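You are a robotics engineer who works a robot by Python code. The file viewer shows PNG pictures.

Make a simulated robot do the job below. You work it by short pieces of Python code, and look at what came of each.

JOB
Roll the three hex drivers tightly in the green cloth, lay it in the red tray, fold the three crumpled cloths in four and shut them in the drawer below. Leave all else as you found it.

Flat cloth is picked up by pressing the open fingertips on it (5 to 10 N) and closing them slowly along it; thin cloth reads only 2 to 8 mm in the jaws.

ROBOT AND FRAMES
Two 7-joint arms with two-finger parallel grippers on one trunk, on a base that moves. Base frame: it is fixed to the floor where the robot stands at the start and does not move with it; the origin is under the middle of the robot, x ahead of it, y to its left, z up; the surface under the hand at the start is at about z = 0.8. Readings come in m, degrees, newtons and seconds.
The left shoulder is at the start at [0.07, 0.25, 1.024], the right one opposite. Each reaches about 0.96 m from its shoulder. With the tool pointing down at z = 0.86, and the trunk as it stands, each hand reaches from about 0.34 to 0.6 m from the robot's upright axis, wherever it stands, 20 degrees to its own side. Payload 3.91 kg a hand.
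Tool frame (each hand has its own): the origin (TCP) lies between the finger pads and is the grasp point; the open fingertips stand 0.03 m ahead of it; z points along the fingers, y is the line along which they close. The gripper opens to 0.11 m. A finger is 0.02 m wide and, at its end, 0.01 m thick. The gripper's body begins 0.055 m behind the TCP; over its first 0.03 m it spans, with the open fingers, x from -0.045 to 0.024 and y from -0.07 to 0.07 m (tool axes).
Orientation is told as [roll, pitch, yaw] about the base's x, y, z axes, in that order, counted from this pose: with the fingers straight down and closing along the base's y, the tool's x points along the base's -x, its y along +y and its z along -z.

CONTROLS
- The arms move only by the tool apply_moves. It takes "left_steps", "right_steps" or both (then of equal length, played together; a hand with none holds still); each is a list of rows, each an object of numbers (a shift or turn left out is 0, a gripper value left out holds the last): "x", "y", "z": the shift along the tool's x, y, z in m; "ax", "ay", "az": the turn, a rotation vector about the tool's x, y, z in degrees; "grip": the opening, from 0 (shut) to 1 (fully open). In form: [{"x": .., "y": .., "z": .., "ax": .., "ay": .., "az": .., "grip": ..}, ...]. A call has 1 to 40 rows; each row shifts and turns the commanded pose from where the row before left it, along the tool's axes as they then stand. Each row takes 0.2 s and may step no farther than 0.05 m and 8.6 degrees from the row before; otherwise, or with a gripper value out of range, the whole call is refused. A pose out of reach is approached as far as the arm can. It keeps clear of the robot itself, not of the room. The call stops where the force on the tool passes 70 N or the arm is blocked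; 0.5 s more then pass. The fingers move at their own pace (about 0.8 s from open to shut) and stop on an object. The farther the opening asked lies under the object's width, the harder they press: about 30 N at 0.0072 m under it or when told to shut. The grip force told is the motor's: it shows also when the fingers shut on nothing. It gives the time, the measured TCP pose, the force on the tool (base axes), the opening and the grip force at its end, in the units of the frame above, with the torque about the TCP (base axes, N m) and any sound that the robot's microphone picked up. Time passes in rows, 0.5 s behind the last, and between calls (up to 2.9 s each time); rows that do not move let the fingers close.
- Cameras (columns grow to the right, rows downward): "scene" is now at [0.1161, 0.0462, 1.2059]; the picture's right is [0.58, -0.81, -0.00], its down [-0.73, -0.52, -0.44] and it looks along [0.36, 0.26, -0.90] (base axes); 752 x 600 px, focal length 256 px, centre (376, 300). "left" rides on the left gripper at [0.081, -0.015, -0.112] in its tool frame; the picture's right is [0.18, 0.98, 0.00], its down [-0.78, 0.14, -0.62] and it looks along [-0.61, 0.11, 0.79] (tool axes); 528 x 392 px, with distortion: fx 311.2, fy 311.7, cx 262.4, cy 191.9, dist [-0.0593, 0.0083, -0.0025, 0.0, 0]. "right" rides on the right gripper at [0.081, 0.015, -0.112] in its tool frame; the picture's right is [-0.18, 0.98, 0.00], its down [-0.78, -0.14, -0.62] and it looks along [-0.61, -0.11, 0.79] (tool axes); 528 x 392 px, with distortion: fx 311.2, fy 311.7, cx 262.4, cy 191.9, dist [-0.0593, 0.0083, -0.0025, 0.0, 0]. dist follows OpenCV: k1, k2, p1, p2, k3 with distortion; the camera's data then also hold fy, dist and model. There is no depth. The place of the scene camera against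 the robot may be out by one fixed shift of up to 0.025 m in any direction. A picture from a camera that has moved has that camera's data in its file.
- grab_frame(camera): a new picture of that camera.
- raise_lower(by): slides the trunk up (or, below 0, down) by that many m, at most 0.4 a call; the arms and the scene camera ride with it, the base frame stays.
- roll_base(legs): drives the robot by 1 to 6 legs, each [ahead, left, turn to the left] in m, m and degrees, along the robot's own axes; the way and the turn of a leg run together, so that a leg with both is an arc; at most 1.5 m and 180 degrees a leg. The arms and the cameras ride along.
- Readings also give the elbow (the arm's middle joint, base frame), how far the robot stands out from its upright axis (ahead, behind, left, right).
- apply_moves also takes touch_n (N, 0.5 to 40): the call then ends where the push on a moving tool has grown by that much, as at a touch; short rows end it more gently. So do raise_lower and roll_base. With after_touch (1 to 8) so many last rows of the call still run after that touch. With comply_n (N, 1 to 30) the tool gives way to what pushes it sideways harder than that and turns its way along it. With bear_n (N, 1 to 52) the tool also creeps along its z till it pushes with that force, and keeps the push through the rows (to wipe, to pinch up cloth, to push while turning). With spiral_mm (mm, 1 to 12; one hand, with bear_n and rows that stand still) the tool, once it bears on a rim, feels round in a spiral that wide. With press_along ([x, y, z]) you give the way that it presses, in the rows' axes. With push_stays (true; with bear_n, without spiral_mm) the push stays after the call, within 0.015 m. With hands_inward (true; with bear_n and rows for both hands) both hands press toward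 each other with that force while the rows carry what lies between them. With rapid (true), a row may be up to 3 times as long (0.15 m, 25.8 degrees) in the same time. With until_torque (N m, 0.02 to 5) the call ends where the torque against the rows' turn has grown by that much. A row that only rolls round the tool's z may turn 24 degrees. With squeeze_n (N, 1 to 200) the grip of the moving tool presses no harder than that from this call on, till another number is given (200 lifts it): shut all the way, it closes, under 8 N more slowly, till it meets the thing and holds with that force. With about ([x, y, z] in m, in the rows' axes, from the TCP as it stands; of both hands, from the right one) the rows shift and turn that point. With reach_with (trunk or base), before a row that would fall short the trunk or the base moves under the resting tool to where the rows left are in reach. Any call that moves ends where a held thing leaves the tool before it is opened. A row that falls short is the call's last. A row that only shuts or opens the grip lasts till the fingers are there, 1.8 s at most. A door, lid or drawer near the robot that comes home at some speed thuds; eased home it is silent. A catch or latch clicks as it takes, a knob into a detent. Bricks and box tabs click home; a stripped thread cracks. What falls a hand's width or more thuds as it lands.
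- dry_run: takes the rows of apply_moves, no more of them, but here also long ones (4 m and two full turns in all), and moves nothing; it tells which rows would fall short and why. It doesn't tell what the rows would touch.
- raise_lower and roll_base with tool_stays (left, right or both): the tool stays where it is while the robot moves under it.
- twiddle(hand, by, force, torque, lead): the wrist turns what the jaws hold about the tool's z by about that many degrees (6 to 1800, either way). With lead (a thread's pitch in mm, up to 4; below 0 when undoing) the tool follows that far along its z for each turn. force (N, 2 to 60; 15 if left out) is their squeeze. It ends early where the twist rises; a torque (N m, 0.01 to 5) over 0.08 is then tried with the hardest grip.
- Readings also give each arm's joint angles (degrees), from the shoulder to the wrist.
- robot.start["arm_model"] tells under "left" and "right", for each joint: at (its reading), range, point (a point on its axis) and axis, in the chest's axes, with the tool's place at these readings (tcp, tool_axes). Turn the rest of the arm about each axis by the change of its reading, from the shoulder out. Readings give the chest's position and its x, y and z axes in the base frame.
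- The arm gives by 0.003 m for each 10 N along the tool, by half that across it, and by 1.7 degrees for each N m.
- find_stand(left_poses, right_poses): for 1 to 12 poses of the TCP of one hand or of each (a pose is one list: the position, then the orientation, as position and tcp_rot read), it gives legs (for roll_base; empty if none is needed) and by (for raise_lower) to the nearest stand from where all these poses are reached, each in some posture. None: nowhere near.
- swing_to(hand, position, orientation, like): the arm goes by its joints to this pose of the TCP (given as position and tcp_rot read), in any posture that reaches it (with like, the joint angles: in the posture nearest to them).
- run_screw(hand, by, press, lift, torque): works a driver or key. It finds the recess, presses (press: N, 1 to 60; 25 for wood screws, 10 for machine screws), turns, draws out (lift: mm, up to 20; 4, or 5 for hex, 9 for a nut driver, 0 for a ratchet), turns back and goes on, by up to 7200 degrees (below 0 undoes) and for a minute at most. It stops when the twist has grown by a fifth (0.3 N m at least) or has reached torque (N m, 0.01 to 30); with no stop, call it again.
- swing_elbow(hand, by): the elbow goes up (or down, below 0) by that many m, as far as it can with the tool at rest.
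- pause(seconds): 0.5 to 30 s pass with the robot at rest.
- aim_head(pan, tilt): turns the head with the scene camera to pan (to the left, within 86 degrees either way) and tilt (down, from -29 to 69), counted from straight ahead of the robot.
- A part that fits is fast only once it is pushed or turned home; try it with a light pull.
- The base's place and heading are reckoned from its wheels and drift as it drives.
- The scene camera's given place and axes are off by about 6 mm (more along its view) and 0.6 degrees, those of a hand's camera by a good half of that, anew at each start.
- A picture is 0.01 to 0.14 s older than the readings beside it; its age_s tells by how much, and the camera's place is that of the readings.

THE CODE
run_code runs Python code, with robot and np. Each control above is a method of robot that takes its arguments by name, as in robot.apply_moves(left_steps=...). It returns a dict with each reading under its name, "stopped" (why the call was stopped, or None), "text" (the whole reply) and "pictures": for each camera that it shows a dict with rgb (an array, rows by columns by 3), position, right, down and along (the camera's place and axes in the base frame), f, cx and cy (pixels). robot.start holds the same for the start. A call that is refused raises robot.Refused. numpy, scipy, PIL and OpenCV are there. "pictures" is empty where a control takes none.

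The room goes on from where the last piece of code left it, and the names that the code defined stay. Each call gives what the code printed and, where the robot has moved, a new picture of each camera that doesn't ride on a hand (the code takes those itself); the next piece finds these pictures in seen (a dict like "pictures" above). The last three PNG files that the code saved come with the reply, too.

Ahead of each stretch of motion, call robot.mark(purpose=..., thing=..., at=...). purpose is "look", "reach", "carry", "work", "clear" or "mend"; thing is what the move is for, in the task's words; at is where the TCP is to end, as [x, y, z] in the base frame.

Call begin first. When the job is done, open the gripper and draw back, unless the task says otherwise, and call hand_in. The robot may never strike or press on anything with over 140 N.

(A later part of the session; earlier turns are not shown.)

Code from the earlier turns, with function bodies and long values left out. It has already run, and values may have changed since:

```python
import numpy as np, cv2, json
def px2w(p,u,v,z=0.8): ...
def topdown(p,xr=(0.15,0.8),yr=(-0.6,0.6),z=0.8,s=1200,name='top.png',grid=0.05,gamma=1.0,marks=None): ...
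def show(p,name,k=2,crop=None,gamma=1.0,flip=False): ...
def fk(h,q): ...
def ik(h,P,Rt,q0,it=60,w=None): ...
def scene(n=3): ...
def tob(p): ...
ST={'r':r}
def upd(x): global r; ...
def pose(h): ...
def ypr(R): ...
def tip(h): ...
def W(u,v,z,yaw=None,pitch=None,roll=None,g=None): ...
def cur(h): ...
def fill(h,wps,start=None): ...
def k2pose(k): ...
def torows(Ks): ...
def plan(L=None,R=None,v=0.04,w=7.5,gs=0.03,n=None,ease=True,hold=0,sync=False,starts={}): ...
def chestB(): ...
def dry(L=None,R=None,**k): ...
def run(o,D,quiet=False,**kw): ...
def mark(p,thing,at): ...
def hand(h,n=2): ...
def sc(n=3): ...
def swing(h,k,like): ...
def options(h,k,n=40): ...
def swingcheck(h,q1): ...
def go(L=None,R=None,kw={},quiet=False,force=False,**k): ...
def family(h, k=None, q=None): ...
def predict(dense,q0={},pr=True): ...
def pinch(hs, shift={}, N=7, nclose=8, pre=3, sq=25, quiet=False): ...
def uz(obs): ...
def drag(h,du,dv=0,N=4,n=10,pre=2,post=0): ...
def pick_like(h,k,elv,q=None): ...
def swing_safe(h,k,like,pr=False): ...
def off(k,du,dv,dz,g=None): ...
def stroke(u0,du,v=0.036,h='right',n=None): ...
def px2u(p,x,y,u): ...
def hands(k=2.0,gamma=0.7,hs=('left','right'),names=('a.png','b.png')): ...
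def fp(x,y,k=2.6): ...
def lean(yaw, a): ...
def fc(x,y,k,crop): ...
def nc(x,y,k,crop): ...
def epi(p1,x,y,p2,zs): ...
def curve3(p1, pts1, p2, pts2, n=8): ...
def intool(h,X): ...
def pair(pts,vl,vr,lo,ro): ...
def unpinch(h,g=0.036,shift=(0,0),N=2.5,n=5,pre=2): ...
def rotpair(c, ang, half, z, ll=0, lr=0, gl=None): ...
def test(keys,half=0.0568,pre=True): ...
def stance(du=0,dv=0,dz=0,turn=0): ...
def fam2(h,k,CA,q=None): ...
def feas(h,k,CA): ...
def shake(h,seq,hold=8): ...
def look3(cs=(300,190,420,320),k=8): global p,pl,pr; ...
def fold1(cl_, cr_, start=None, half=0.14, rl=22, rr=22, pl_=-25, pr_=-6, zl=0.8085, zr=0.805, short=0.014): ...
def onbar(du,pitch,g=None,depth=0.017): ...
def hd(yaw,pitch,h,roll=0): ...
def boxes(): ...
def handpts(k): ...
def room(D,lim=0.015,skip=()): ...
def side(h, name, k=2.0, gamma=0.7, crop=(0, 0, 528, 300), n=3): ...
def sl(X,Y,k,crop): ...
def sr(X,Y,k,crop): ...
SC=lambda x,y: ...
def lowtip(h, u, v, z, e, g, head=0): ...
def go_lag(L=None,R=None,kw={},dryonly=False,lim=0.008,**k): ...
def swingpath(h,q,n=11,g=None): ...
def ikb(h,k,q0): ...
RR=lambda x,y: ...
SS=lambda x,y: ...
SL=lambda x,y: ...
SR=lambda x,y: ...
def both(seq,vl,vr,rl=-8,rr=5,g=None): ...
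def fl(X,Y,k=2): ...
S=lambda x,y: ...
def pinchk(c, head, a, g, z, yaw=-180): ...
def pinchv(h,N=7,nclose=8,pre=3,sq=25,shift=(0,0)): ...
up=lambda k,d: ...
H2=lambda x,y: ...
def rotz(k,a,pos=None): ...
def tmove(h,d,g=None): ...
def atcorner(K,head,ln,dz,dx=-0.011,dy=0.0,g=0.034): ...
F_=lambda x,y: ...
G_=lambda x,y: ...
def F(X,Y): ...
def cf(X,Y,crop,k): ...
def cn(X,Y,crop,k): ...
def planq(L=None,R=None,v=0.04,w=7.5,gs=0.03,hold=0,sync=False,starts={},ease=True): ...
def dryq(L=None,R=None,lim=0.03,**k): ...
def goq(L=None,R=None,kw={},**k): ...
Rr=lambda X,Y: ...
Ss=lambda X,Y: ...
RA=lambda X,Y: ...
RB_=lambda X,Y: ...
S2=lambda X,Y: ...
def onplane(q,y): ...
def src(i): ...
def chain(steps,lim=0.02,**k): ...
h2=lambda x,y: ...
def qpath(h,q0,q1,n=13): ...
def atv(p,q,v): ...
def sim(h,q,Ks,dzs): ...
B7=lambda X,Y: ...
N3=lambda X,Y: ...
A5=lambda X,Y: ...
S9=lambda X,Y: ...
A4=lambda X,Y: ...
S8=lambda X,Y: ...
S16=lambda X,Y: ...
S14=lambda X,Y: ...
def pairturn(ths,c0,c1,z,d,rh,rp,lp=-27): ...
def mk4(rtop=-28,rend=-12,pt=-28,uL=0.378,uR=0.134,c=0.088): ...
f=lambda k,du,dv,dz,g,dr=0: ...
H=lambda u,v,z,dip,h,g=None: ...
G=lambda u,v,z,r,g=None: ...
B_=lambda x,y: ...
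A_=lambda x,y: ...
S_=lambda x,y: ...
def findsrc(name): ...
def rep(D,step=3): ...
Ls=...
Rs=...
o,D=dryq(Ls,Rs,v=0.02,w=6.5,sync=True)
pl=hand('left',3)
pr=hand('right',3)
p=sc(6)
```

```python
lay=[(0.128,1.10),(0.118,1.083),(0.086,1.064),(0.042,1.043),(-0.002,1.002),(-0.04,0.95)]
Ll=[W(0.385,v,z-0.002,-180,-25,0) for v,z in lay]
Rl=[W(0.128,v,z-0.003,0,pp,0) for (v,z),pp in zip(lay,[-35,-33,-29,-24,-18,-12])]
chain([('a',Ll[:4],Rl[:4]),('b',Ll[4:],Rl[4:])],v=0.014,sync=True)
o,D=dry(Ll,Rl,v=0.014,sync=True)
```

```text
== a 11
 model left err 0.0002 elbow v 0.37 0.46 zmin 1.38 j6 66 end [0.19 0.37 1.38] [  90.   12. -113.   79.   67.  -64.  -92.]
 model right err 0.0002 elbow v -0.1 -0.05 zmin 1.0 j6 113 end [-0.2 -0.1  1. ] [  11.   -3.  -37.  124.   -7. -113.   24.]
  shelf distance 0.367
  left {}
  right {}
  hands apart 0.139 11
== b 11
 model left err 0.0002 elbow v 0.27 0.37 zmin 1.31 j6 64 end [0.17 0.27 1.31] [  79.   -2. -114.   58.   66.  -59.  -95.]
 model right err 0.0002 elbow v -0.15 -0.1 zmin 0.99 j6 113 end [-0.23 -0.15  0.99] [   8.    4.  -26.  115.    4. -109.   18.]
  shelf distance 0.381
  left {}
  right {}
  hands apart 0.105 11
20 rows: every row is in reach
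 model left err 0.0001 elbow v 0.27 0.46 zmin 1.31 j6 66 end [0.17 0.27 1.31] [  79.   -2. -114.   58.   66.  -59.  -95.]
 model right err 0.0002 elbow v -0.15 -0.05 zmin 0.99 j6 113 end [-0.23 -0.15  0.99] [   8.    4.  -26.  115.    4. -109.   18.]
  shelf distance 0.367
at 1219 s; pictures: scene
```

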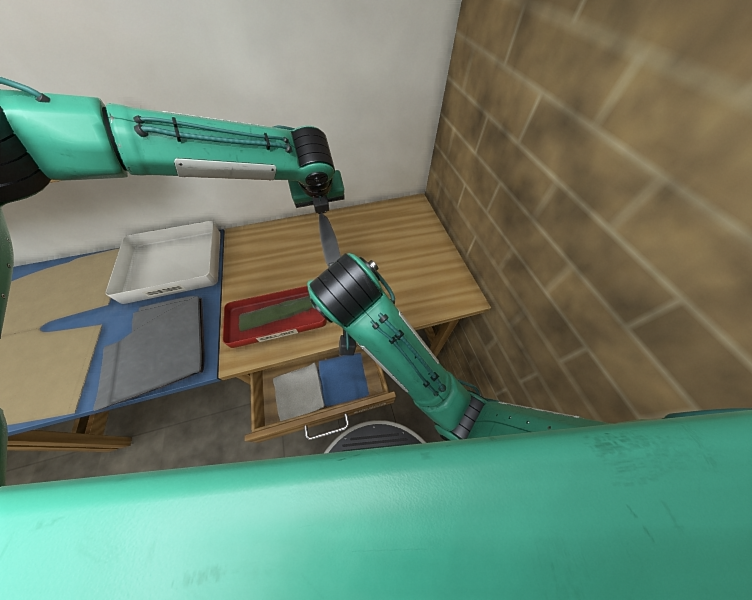

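```python
mark('work','black cloth: lay it down',[0.385,0.128,1.098])
go(Ll[:1],Rl[:1],v=0.008,sync=True,hold=3)
pl=hand('left',3); pr=hand('right',3); p=sc(6)
show(pl,'a.png',k=2,gamma=0.6); show(pr,'b.png',k=2,gamma=0.55); show(p,'c.png',k=5,gamma=0.6,crop=(250,170,450,370))
```

```text
t=1221.1 stop=None base=[-0.2985, 0.1901, -18.6] chest z=1.3864
 left: P[0.3729 0.1282 1.1256] tip[0.3857 0.1281 1.0985] rpy[   0.1   25.2 -180. ] F[ 0.3 -0.6 -0.1] op=0.0018 gf=29.5 el[0.18 0.46 1.42] q[  97   25 -112   92   69  -66  -95]
 right: P[0.1114 0.1277 1.1215] tip[0.1285 0.1277 1.0968] rpy[  0.2 -34.7  -0.3] F[ 1.1 -0.6 -0.3] op=0.0018 gf=29.8 el[-0.18 -0.06  1.01] q[  15   -9  -51  124  -18 -112   32]
  | left joints allow a turn about the tool's z of: [80.0, -330.0]
  | right joints allow a turn about the tool's z of: [0.0, -310.0]
  | stops so far: 1
at 1222 s; pictures: scene, a.png, b.png, c.png
```

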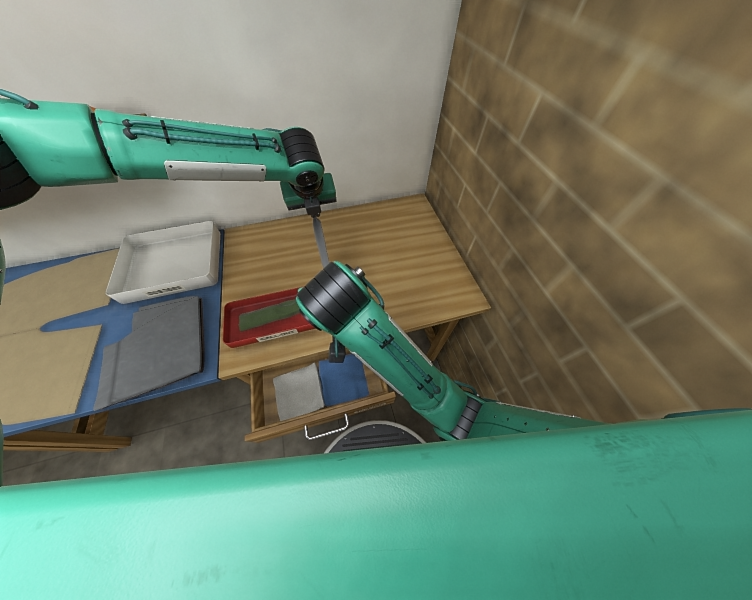

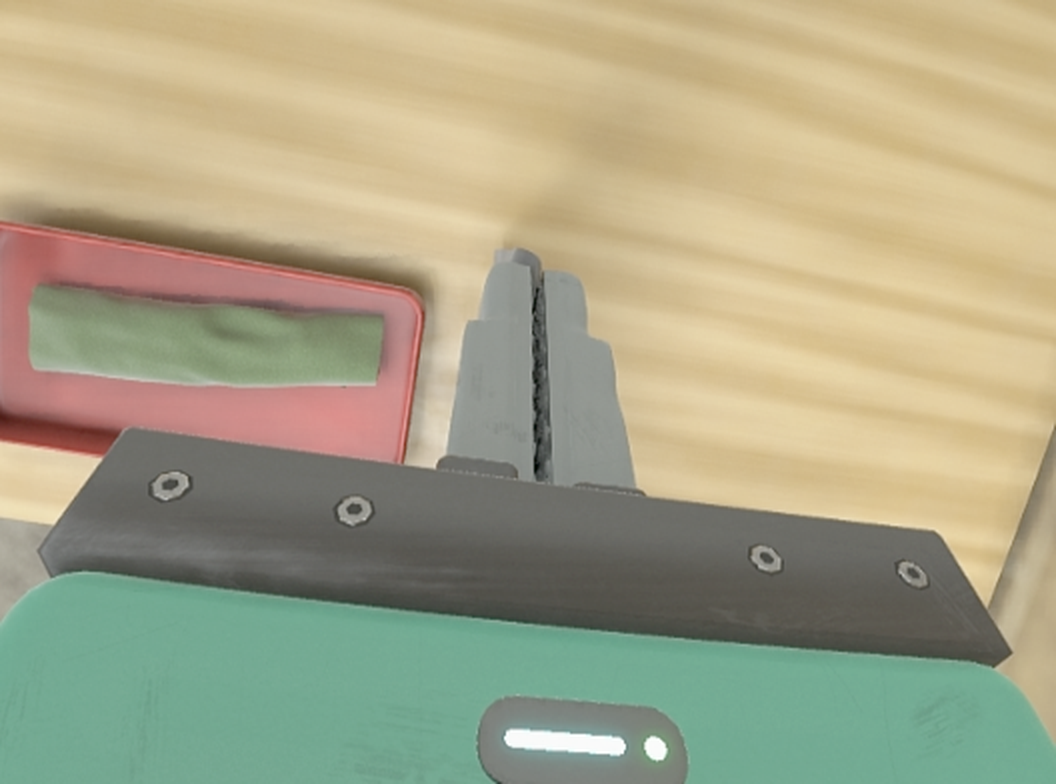

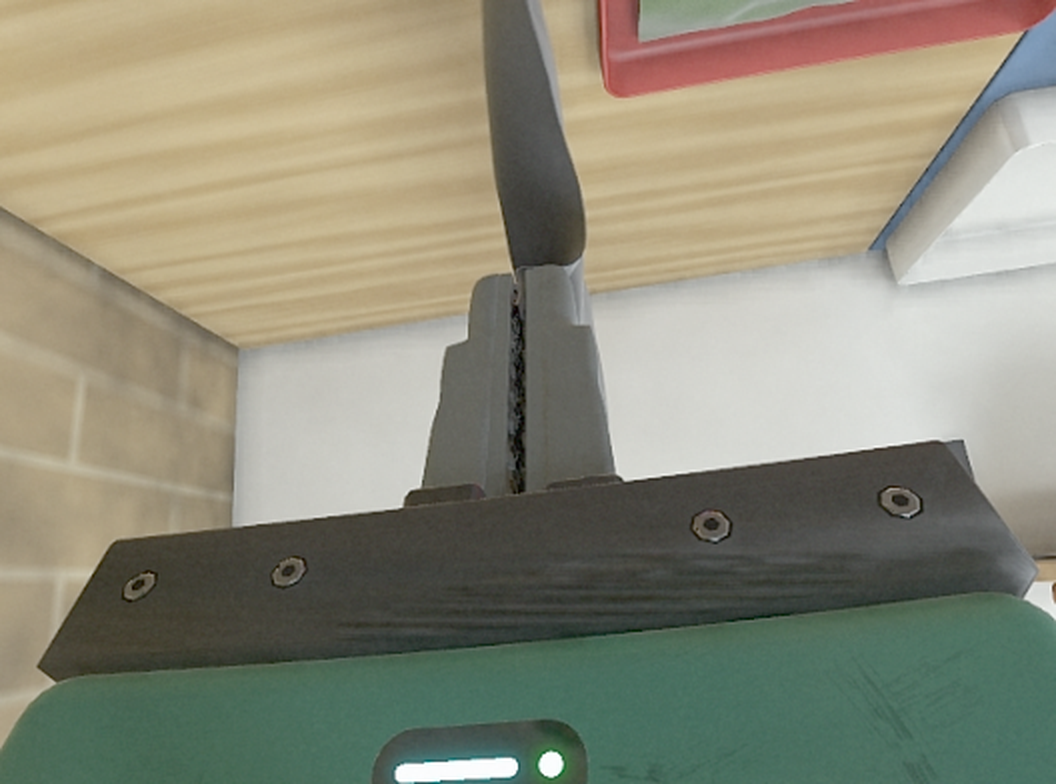

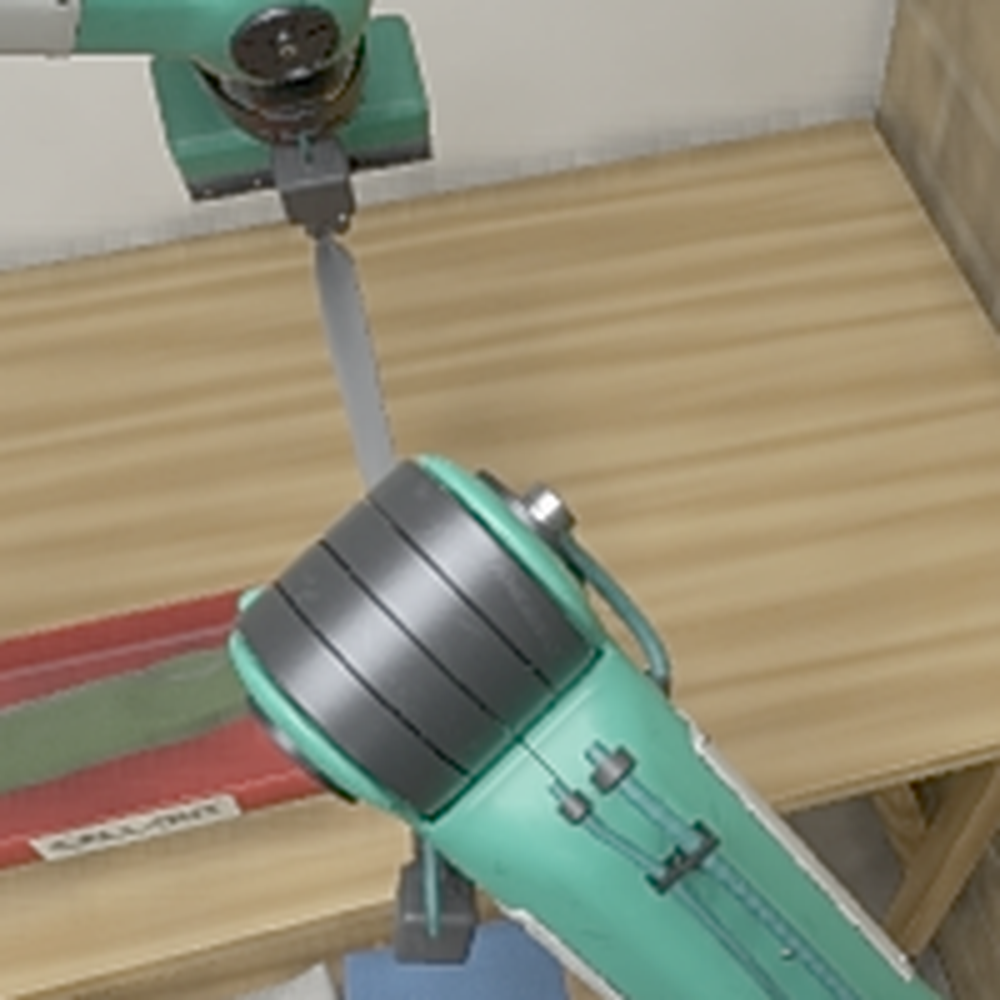

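```python
Ll=[W(0.386,v,z-0.002,-180,-24,0) for v,z in lay]
Rl=[W(0.127,v,z-0.003,0,pp,0) for (v,z),pp in zip(lay,[-35,-33,-29,-24,-18,-12])]
mark('work','black cloth: lay it down',[0.386,0.042,1.041])
go(Ll[1:4],Rl[1:4],v=0.013,sync=True,hold=1)
pl=hand('left',3); pr=hand('right',3); p=sc(6)
show(pl,'a.png',k=2,gamma=0.6); show(pr,'b.png',k=2,gamma=0.55); show(p,'c.png',k=5,gamma=0.6,crop=(270,190,470,390))
```

```text
t=1224.9 stop=None base=[-0.2985, 0.1901, -18.6] chest z=1.3862
 left: P[0.3735 0.0426 1.0681] tip[0.3857 0.0426 1.0407] rpy[   0.    24.  -179.9] F[ 0.3 -0.6  0. ] op=0.0018 gf=29.9 el[0.19 0.37 1.38] q[  90   12 -113   79   69  -64  -93]
 right: P[0.1146 0.0428 1.0674] tip[0.1269 0.0428 1.0401] rpy[  0.1 -24.3  -0.1] F[ 0.8 -0.5 -0.3] op=0.0018 gf=30.7 el[-0.2  -0.11  1.  ] q[  12   -2  -38  124   -6 -113   25]
  | left joints allow a turn about the tool's z of: [80.0, -320.0]
  | right joints allow a turn about the tool's z of: [30.0, -310.0]
  | stops so far: 1
at 1225 s; pictures: scene, a.png, b.png, c.png
```

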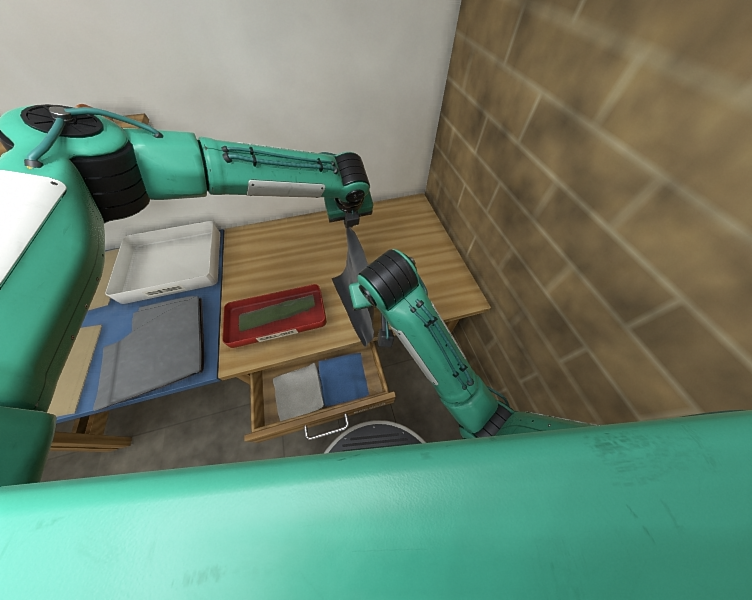

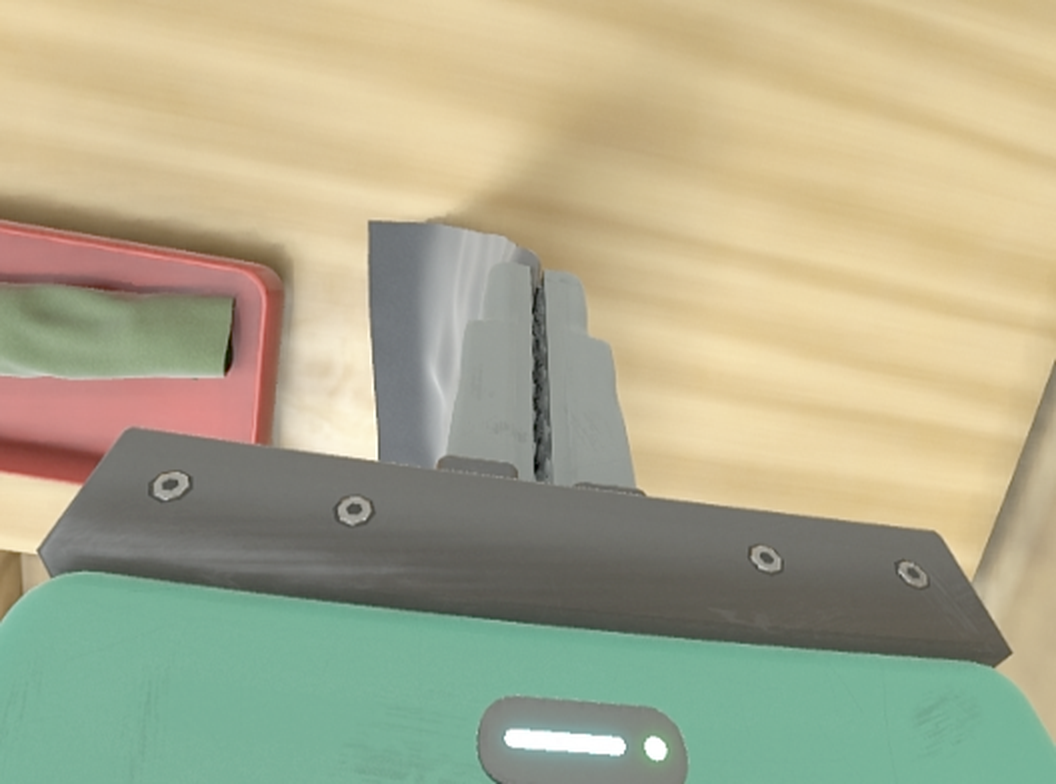

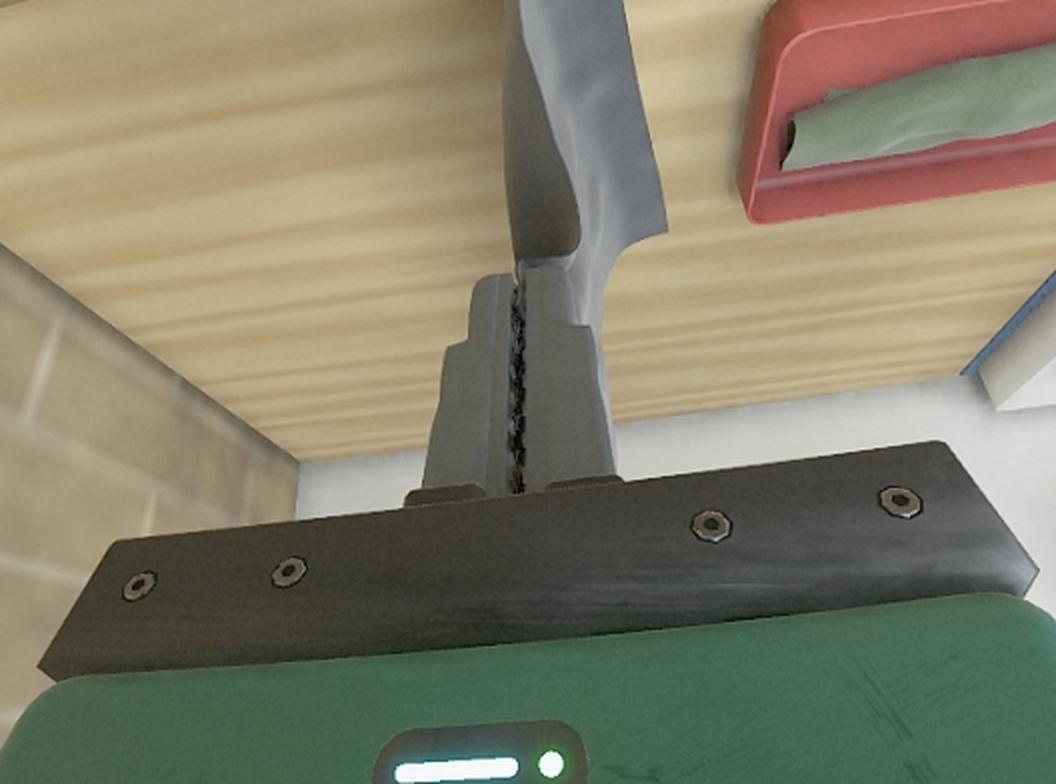

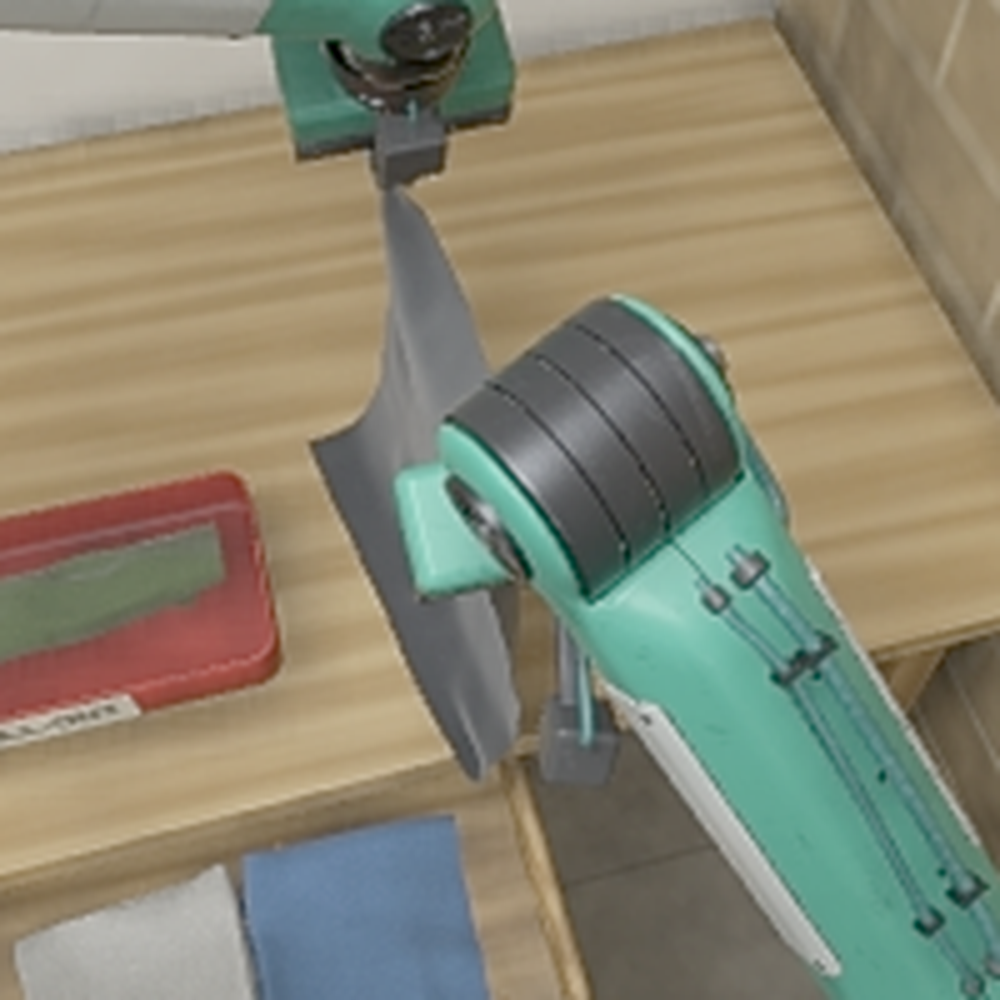

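```python
cS=(270,190,470,390)
print('scene far',px2w(p,*cn(310,443,cS,5),0.803).round(4),'near',px2w(p,*cn(477,780,cS,5),0.800).round(4),'edge cross',px2w(p,*cn(460,750,cS,5),0.803).round(4))
print('left far',px2w(pl,*h2(369,221),0.803).round(4),px2w(pl,*h2(379,462),0.803).round(4))
print('right far',px2w(pr,*h2(668,232),0.803).round(4),px2w(pr,*h2(623,0),0.803).round(4))
topdown(p,(0.06,0.44),(-0.12,0.2),0.802,2400,'c.png',0.02,0.6)
```

```text
scene far [0.3955 0.1241 0.803 ] near [0.1137 0.0729 0.8   ] edge cross [0.1347 0.0783 0.803 ]
left far [0.3936 0.1248 0.803 ] [0.2372 0.1017 0.803 ]
right far [0.3937 0.1348 0.803 ] [0.197  0.1041 0.803 ]
at 1225 s; pictures: c.png
```

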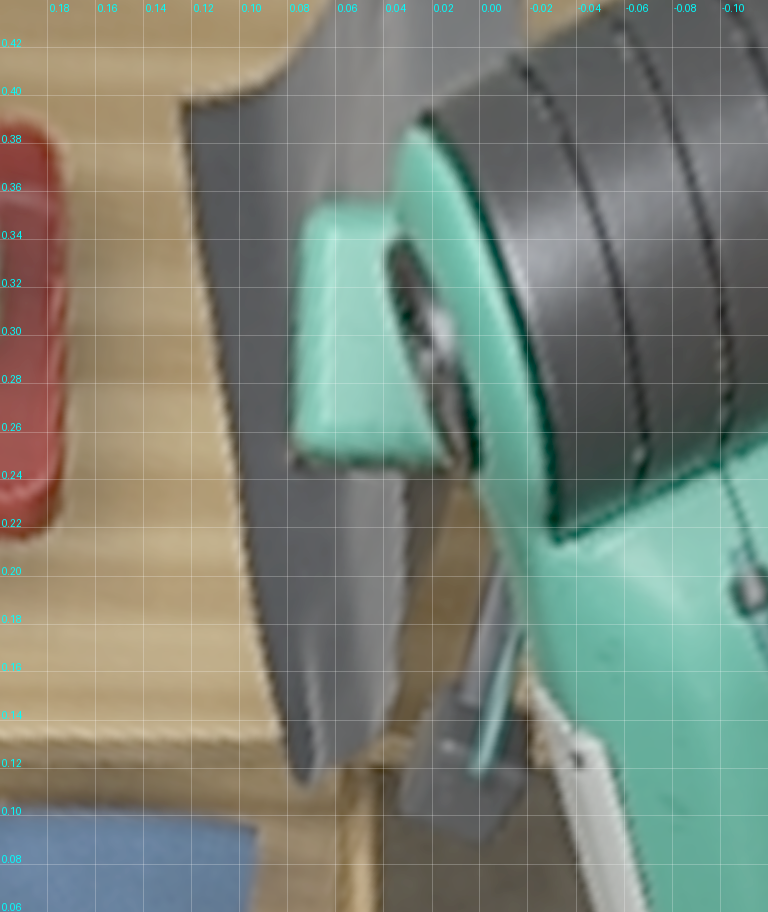

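```python
La=[W(0.384,0.062,1.05,-180,-24,0),W(0.382,0.085,1.06,-180,-24,0),W(0.382,0.09,1.06,-180,-24,0)]
Ra=[W(0.126,0.07,1.064,0,-29,0),W(0.127,0.112,1.08,0,-33,0),W(0.128,0.138,1.078,0,-33,0)]
Lb=[W(0.382,0.086,1.056,-180,-24,0),W(0.383,0.066,1.047,-180,-24,0),W(0.385,0.035,1.038,-180,-24,0)]
Rb2=[W(0.127,0.126,1.058,0,-29,0),W(0.126,0.09,1.043,0,-26,0),W(0.126,0.04,1.03,0,-23,0)]
o,D=dry(La+Lb,Ra+Rb2,v=0.012,sync=True); room(D,0.02)
print(np.linalg.norm(D['left'][:,:3]-D['right'][:,:3],axis=1).round(3))
```

```text
20 rows: every row is in reach
 model left err 0.0001 elbow v 0.36 0.42 zmin 1.38 j6 64 end [0.19 0.36 1.38] [  90.   11. -113.   77.   69.  -64.  -94.]
 model right err 0.0002 elbow v -0.11 -0.06 zmin 1.0 j6 113 end [-0.2  -0.11  1.  ] [  11.   -1.  -38.  123.   -5. -112.   25.]
  shelf distance 0.369
  left {}
  right {}
  hands apart 0.145 20
[0.259 0.259 0.259 0.259 0.258 0.258 0.257 0.257 0.258 0.259 0.259 0.258
 0.258 0.258 0.258 0.258 0.258 0.258 0.259 0.259 0.259]
at 1225 s; pictures: scene
```

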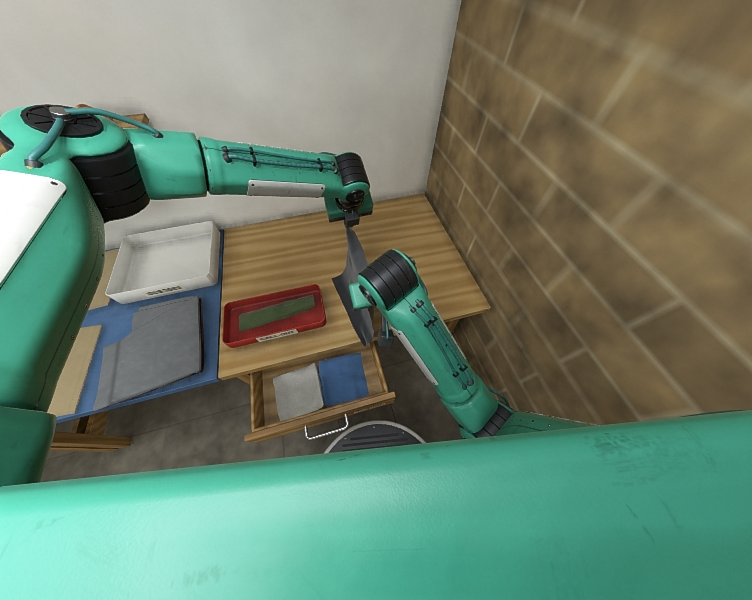

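```python
La=[W(0.383,0.062,1.05,-180,-24,0),W(0.379,0.085,1.06,-180,-24,0),W(0.378,0.09,1.06,-180,-24,0)]
Ra=[W(0.125,0.07,1.064,0,-29,0),W(0.124,0.112,1.08,0,-33,0),W(0.124,0.138,1.078,0,-33,0)]
mark('mend','black cloth: square its bottom edge',[0.124,0.138,1.078])
go(La,Ra,v=0.014,sync=True,hold=2)
pl=hand('left',3); pr=hand('right',3); p=sc(6)
show(pl,'a.png',k=2,gamma=0.6); show(pr,'b.png',k=2,gamma=0.55); show(p,'c.png',k=5,gamma=0.6,crop=(270,190,470,390))
```

```text
t=1228.1 stop=None base=[-0.2985, 0.1901, -18.6] chest z=1.3868
 left: P[0.3659 0.0904 1.088 ] tip[0.3781 0.0904 1.0606] rpy[   0.    24.  -179.9] F[-0.3 -0.2  0.1] op=0.0018 gf=30.3 el[0.19 0.42 1.4 ] q[  93   19 -112   87   68  -65  -92]
 right: P[0.1082 0.1375 1.1027] tip[0.1244 0.1375 1.0775] rpy[ -0.2 -32.7   0.3] F[ 1.5 -0.8 -0.5] op=0.0018 gf=30.1 el[-0.18 -0.07  1.01] q[  15   -8  -52  122  -16 -112   34]
  | left joints allow a turn about the tool's z of: [80.0, -320.0]
  | right joints allow a turn about the tool's z of: [0.0, -310.0]
  | stops so far: 1
at 1229 s; pictures: scene, a.png, b.png, c.png
```

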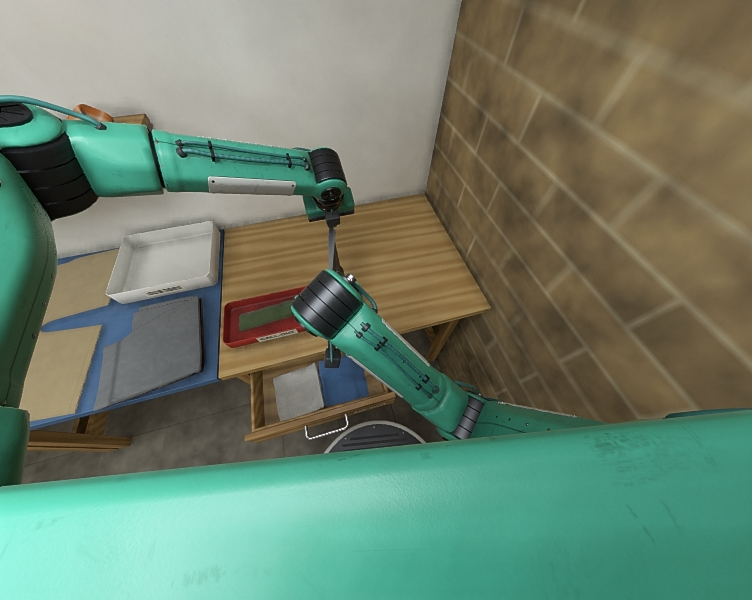

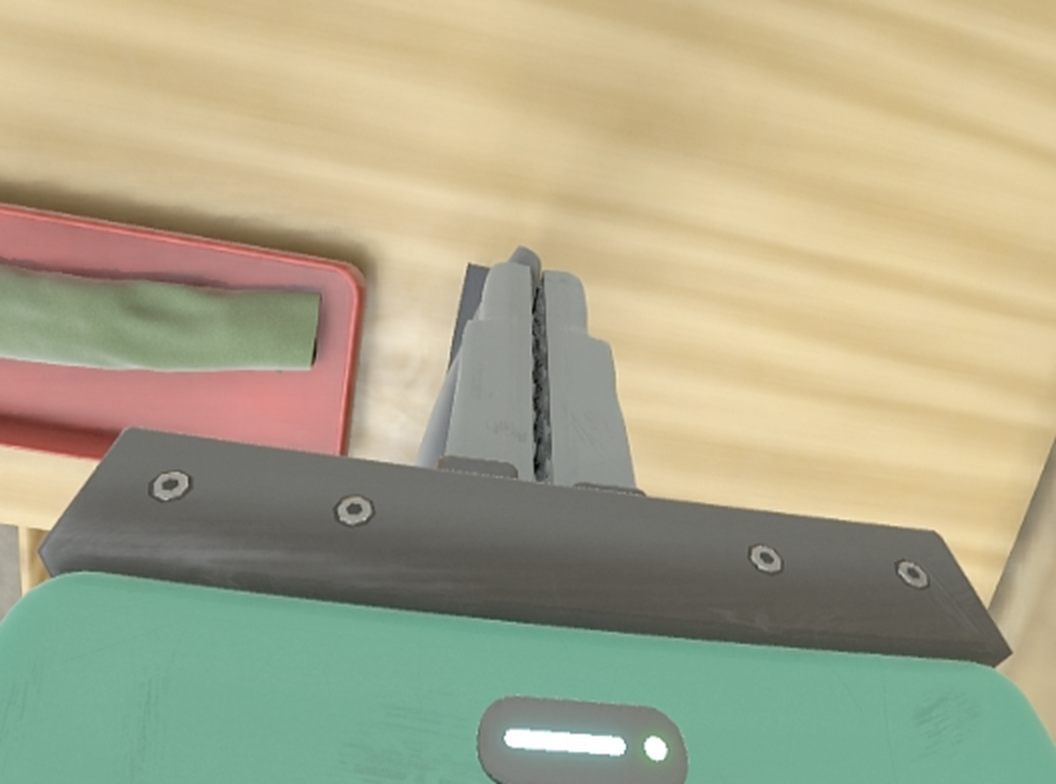

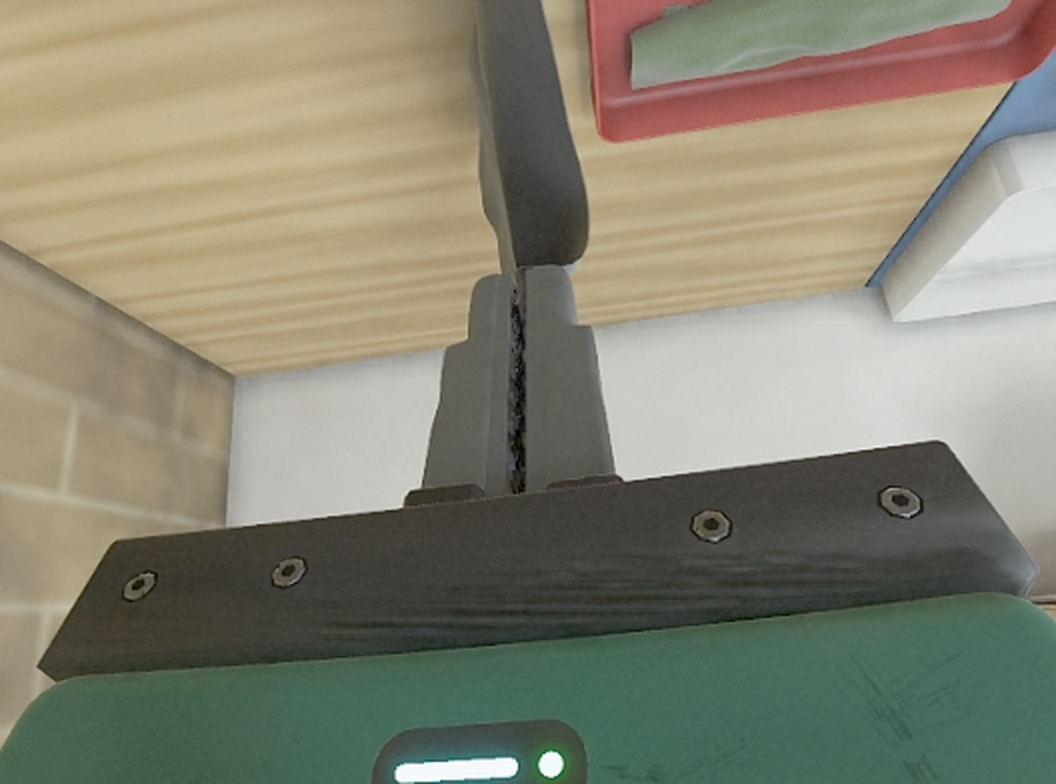

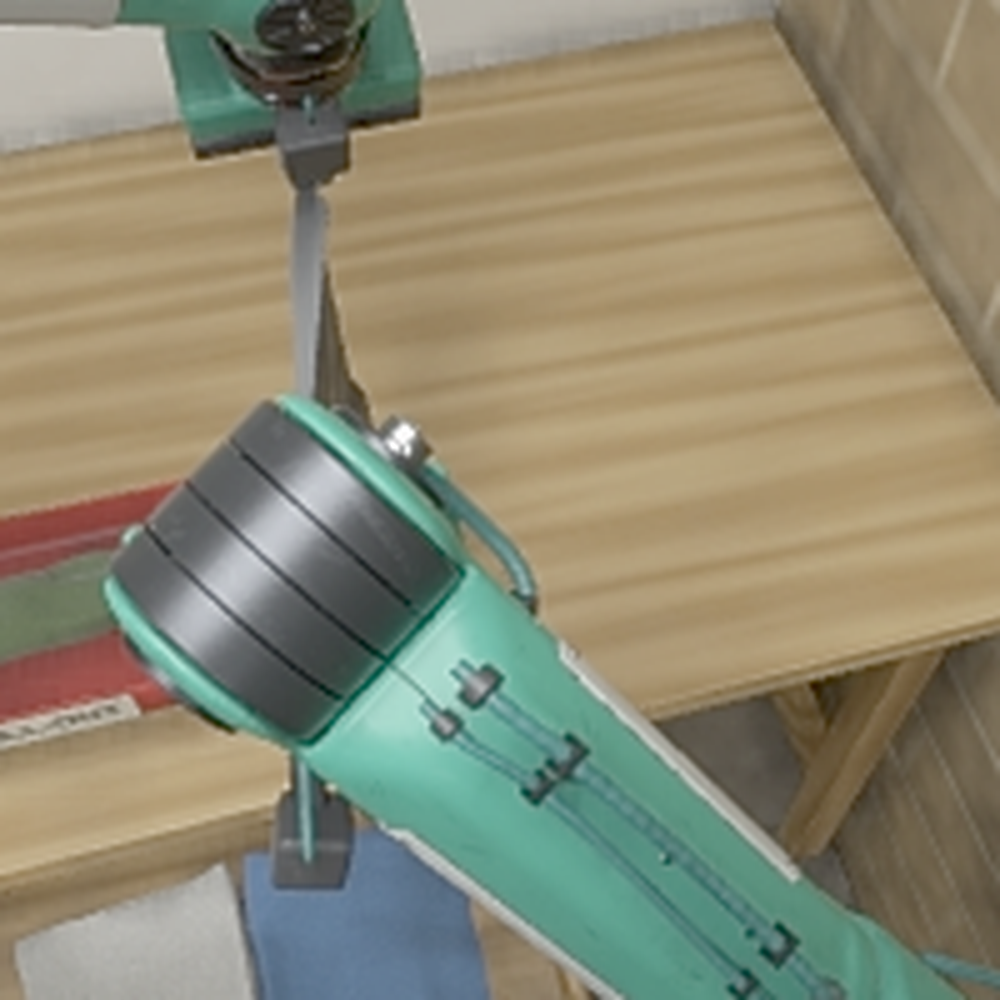

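```python
print('left far',px2w(pl,*h2(468,264),0.803).round(4),px2w(pl,*h2(450,365),0.803).round(4))
def atu(p,x,y,u):
    a=px2w(p,x,y,0.8); c=np.array(p['position']); d=a-c; return c+d*(u-c[0])/d[0]
for xy in [(515,265),(500,190),(485,90),(473,0)]: print(xy,atu(pr,*h2(*xy),0.12).round(4))
print(pr['position'])
```

```text
left far [0.368  0.1085 0.803 ] [0.2985 0.111  0.803 ]
(515, 265) [0.12   0.1368 1.0685]
(500, 190) [0.12   0.1348 1.0443]
(485, 90) [0.12   0.1331 1.0078]
(473, 0) [0.12   0.1318 0.9694]
[-0.02205043  0.15301941  1.1526    ]
at 1229 s; pictures: none, as the robot has not moved
```

```python
La=[W(0.378,0.098,1.074,-180,-24,0),W(0.378,0.105,1.083,-180,-24,0)]
Ra=[W(0.124,0.143,1.08,0,-33,0),W(0.124,0.149,1.082,0,-34,0)]
Lb=[W(0.378,0.094,1.068,-180,-24,0),W(0.379,0.072,1.055,-180,-24,0),W(0.38,0.043,1.039,-180,-24,0)]
Rb2=[W(0.123,0.137,1.067,0,-32,0),W(0.122,0.106,1.054,0,-29,0),W(0.122,0.062,1.038,0,-25,0)]
o,D=dry(La+Lb,Ra+Rb2,v=0.01,sync=True); room(D,0.02)
mark('mend','black cloth: square its bottom edge',[0.38,0.043,1.039])
go(La,Ra,v=0.01,sync=True,hold=2)
pl0=hand('left',3)
go(Lb,Rb2,v=0.011,sync=True,hold=1)
pl=hand('left',3); pr=hand('right',3); p=sc(6)
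show(pl,'a.png',k=2,gamma=0.6); show(pr,'b.png',k=2,gamma=0.55); topdown(p,(0.06,0.44),(-0.12,0.2),0.802,2400,'c.png',0.02,0.6)
```

```text
15 rows: every row is in reach
 model left err 0.0001 elbow v 0.37 0.44 zmin 1.38 j6 66 end [0.19 0.37 1.38] [  90.   12. -112.   79.   68.  -65.  -93.]
 model right err 0.0001 elbow v -0.11 -0.06 zmin 1.0 j6 112 end [-0.2  -0.11  1.  ] [  12.   -1.  -42.  123.   -6. -112.   29.]
  shelf distance 0.369
  left {}
  right {}
  hands apart 0.147 15
t=1230.2 stop=None base=[-0.2985, 0.1901, -18.6] chest z=1.3865
 left: P[0.3656 0.1041 1.1102] tip[0.3778 0.1041 1.0828] rpy[   0.    24.  -179.9] F[ 0.4 -0.2 -0.3] op=0.0018 gf=30.2 el[0.18 0.44 1.41] q[  95   22 -112   90   69  -66  -94]
 right: P[0.1068 0.1496 1.107 ] tip[0.1235 0.1496 1.0821] rpy[  0.2 -34.   -0.2] F[ 0.9 -0.7 -0.8] op=0.0018 gf=30.1 el[-0.17 -0.07  1.01] q[  16   -8  -55  121  -16 -112   37]
  | left joints allow a turn about the tool's z of: [80.0, -320.0]
  | right joints allow a turn about the tool's z of: [0.0, -310.0]
  | stops so far: 1
t=1233.8 stop=None base=[-0.2985, 0.1901, -18.6] chest z=1.3858
 left: P[0.3679 0.0429 1.0661] tip[0.3801 0.0428 1.0387] rpy[  0.1  23.9 179.6] F[ 0.5 -0.1 -0.4] op=0.0018 gf=30.0 el[0.19 0.37 1.38] q[  90   13 -112   80   68  -64  -93]
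 right: P[0.1093 0.0616 1.0655] tip[0.1222 0.0616 1.0384] rpy[ -0.1 -25.5   0.1] F[ 0.8 -0.3 -0.4] op=0.0018 gf=29.9 el[-0.19 -0.12  1.  ] q[  13    0  -43  124   -6 -112   31]
  | left joints allow a turn about the tool's z of: [80.0, -320.0]
  | right joints allow a turn about the tool's z of: [30.0, -310.0]
  | stops so far: 1
at 1234 s; pictures: scene, a.png, b.png, c.png
```

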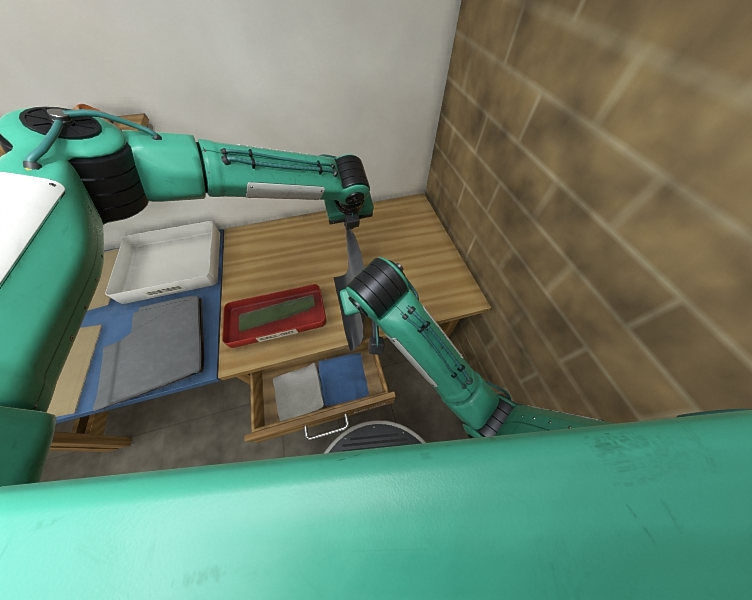

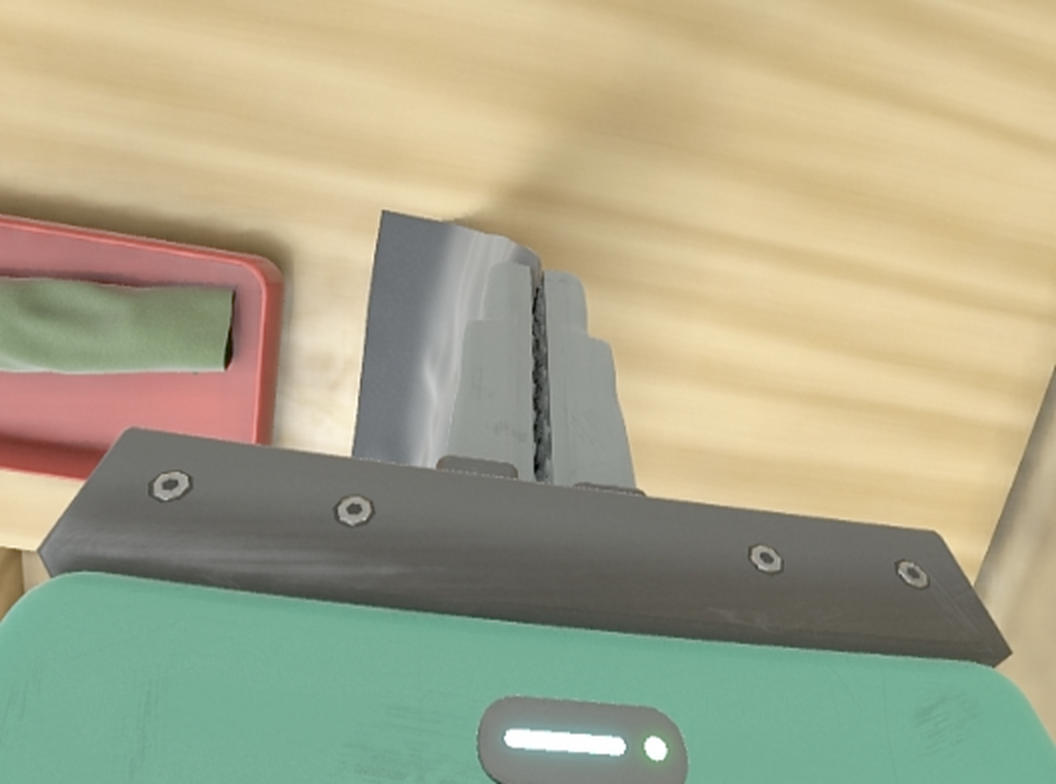

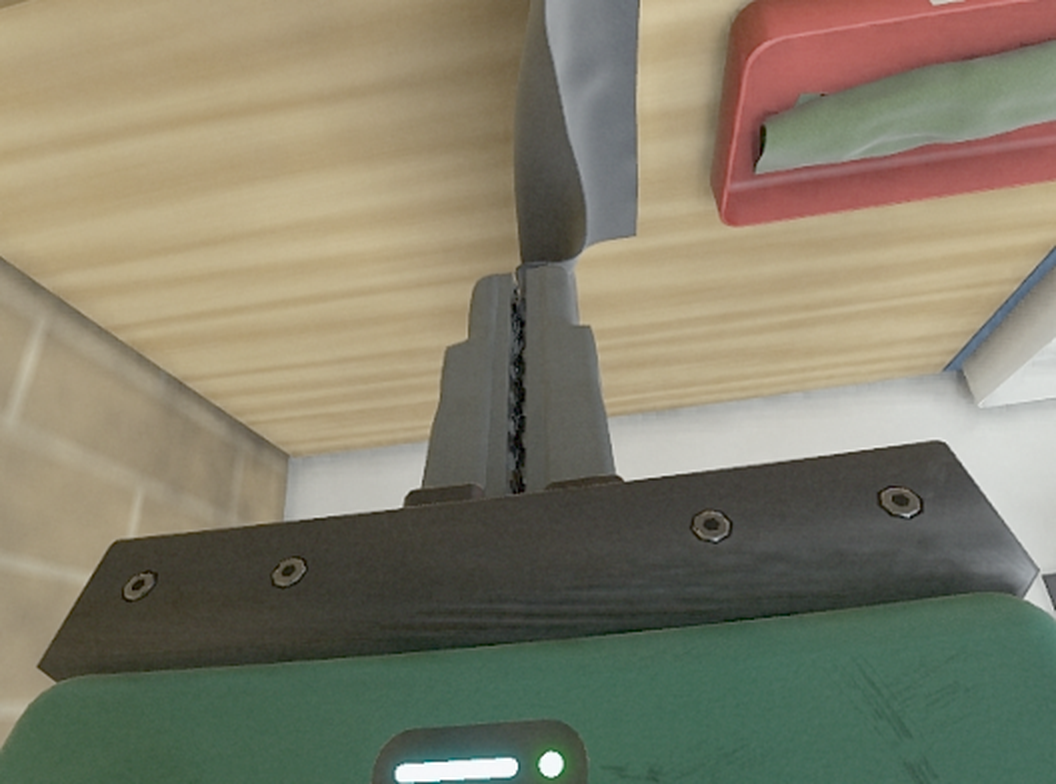

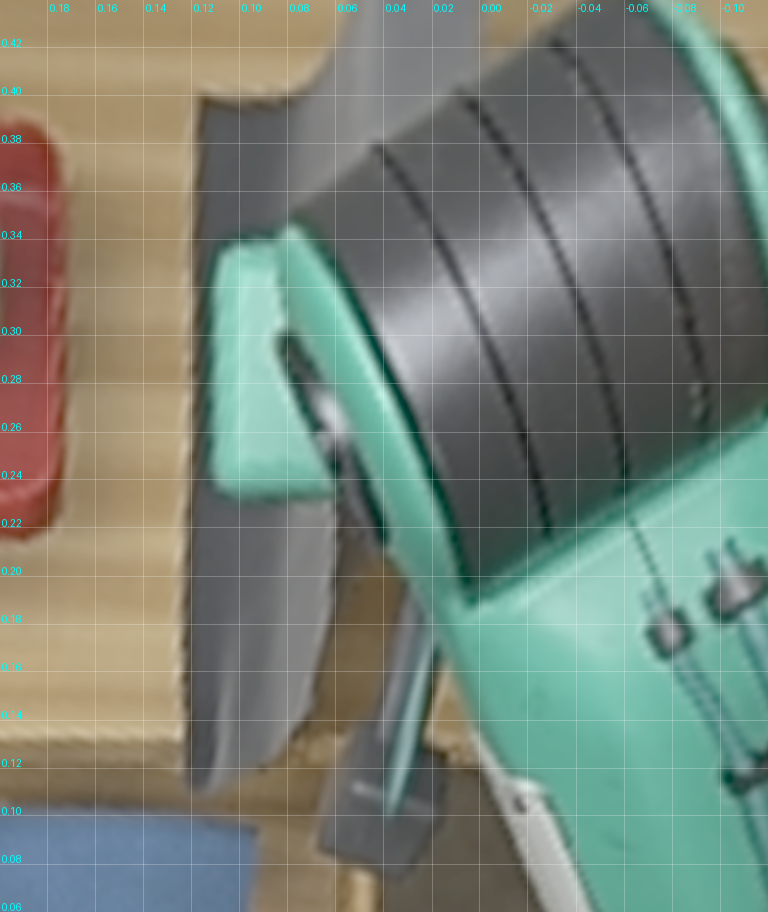

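```python
Lc=[W(0.38,0.008,1.002,-180,-24,0),W(0.379,-0.027,0.95,-180,-24,0)]
Rc=[W(0.121,0.021,1.001,0,-19,0),W(0.120,-0.016,0.949,0,-12,0)]
o,D=dry(Lc,Rc,v=0.013,sync=True); room(D,0.02)
mark('work','black cloth: lay it down',[0.379,-0.027,0.95])
go(Lc,Rc,v=0.013,sync=True,hold=1)
pl=hand('left',3); pr=hand('right',3); p=sc(6)
show(pl,'a.png',k=2,gamma=0.6); show(pr,'b.png',k=2,gamma=0.55); topdown(p,(0.06,0.44),(-0.12,0.2),0.802,2400,'c.png',0.02,0.6)
```

```text
11 rows: every row is in reach
 model left err 0.0002 elbow v 0.29 0.37 zmin 1.31 j6 64 end [0.17 0.29 1.31] [  80.   -0. -114.   61.   66.  -60.  -94.]
 model right err 0.0002 elbow v -0.16 -0.12 zmin 1.0 j6 112 end [-0.22 -0.16  1.  ] [  10.    6.  -32.  115.    6. -109.   25.]
  shelf distance 0.379
  left {}
  right {}
  hands apart 0.111 11
t=1237.3 stop=None base=[-0.2985, 0.1901, -18.6] chest z=1.3869
 left: P[ 0.3669 -0.0255  0.9772] tip[ 0.379  -0.0253  0.9498] rpy[  -0.4   23.9 -180. ] F[ 0.3 -0.5 -0.3] op=0.0018 gf=29.4 el[0.17 0.29 1.31] q[  80    0 -114   62   66  -60  -94]
 right: P[ 0.1137 -0.0154  0.9784] tip[ 0.1199 -0.0154  0.949 ] rpy[  0.1 -11.9  -0.2] F[ 0.6 -0.  -0.7] op=0.0018 gf=30.0 el[-0.23 -0.16  1.  ] q[  10    6  -32  116    6 -109   25]
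  | left joints allow a turn about the tool's z of: [80.0, -310.0]
  | right joints allow a turn about the tool's z of: [60.0, -280.0]
  | stops so far: 1
at 1237 s; pictures: scene, a.png, b.png, c.png
```

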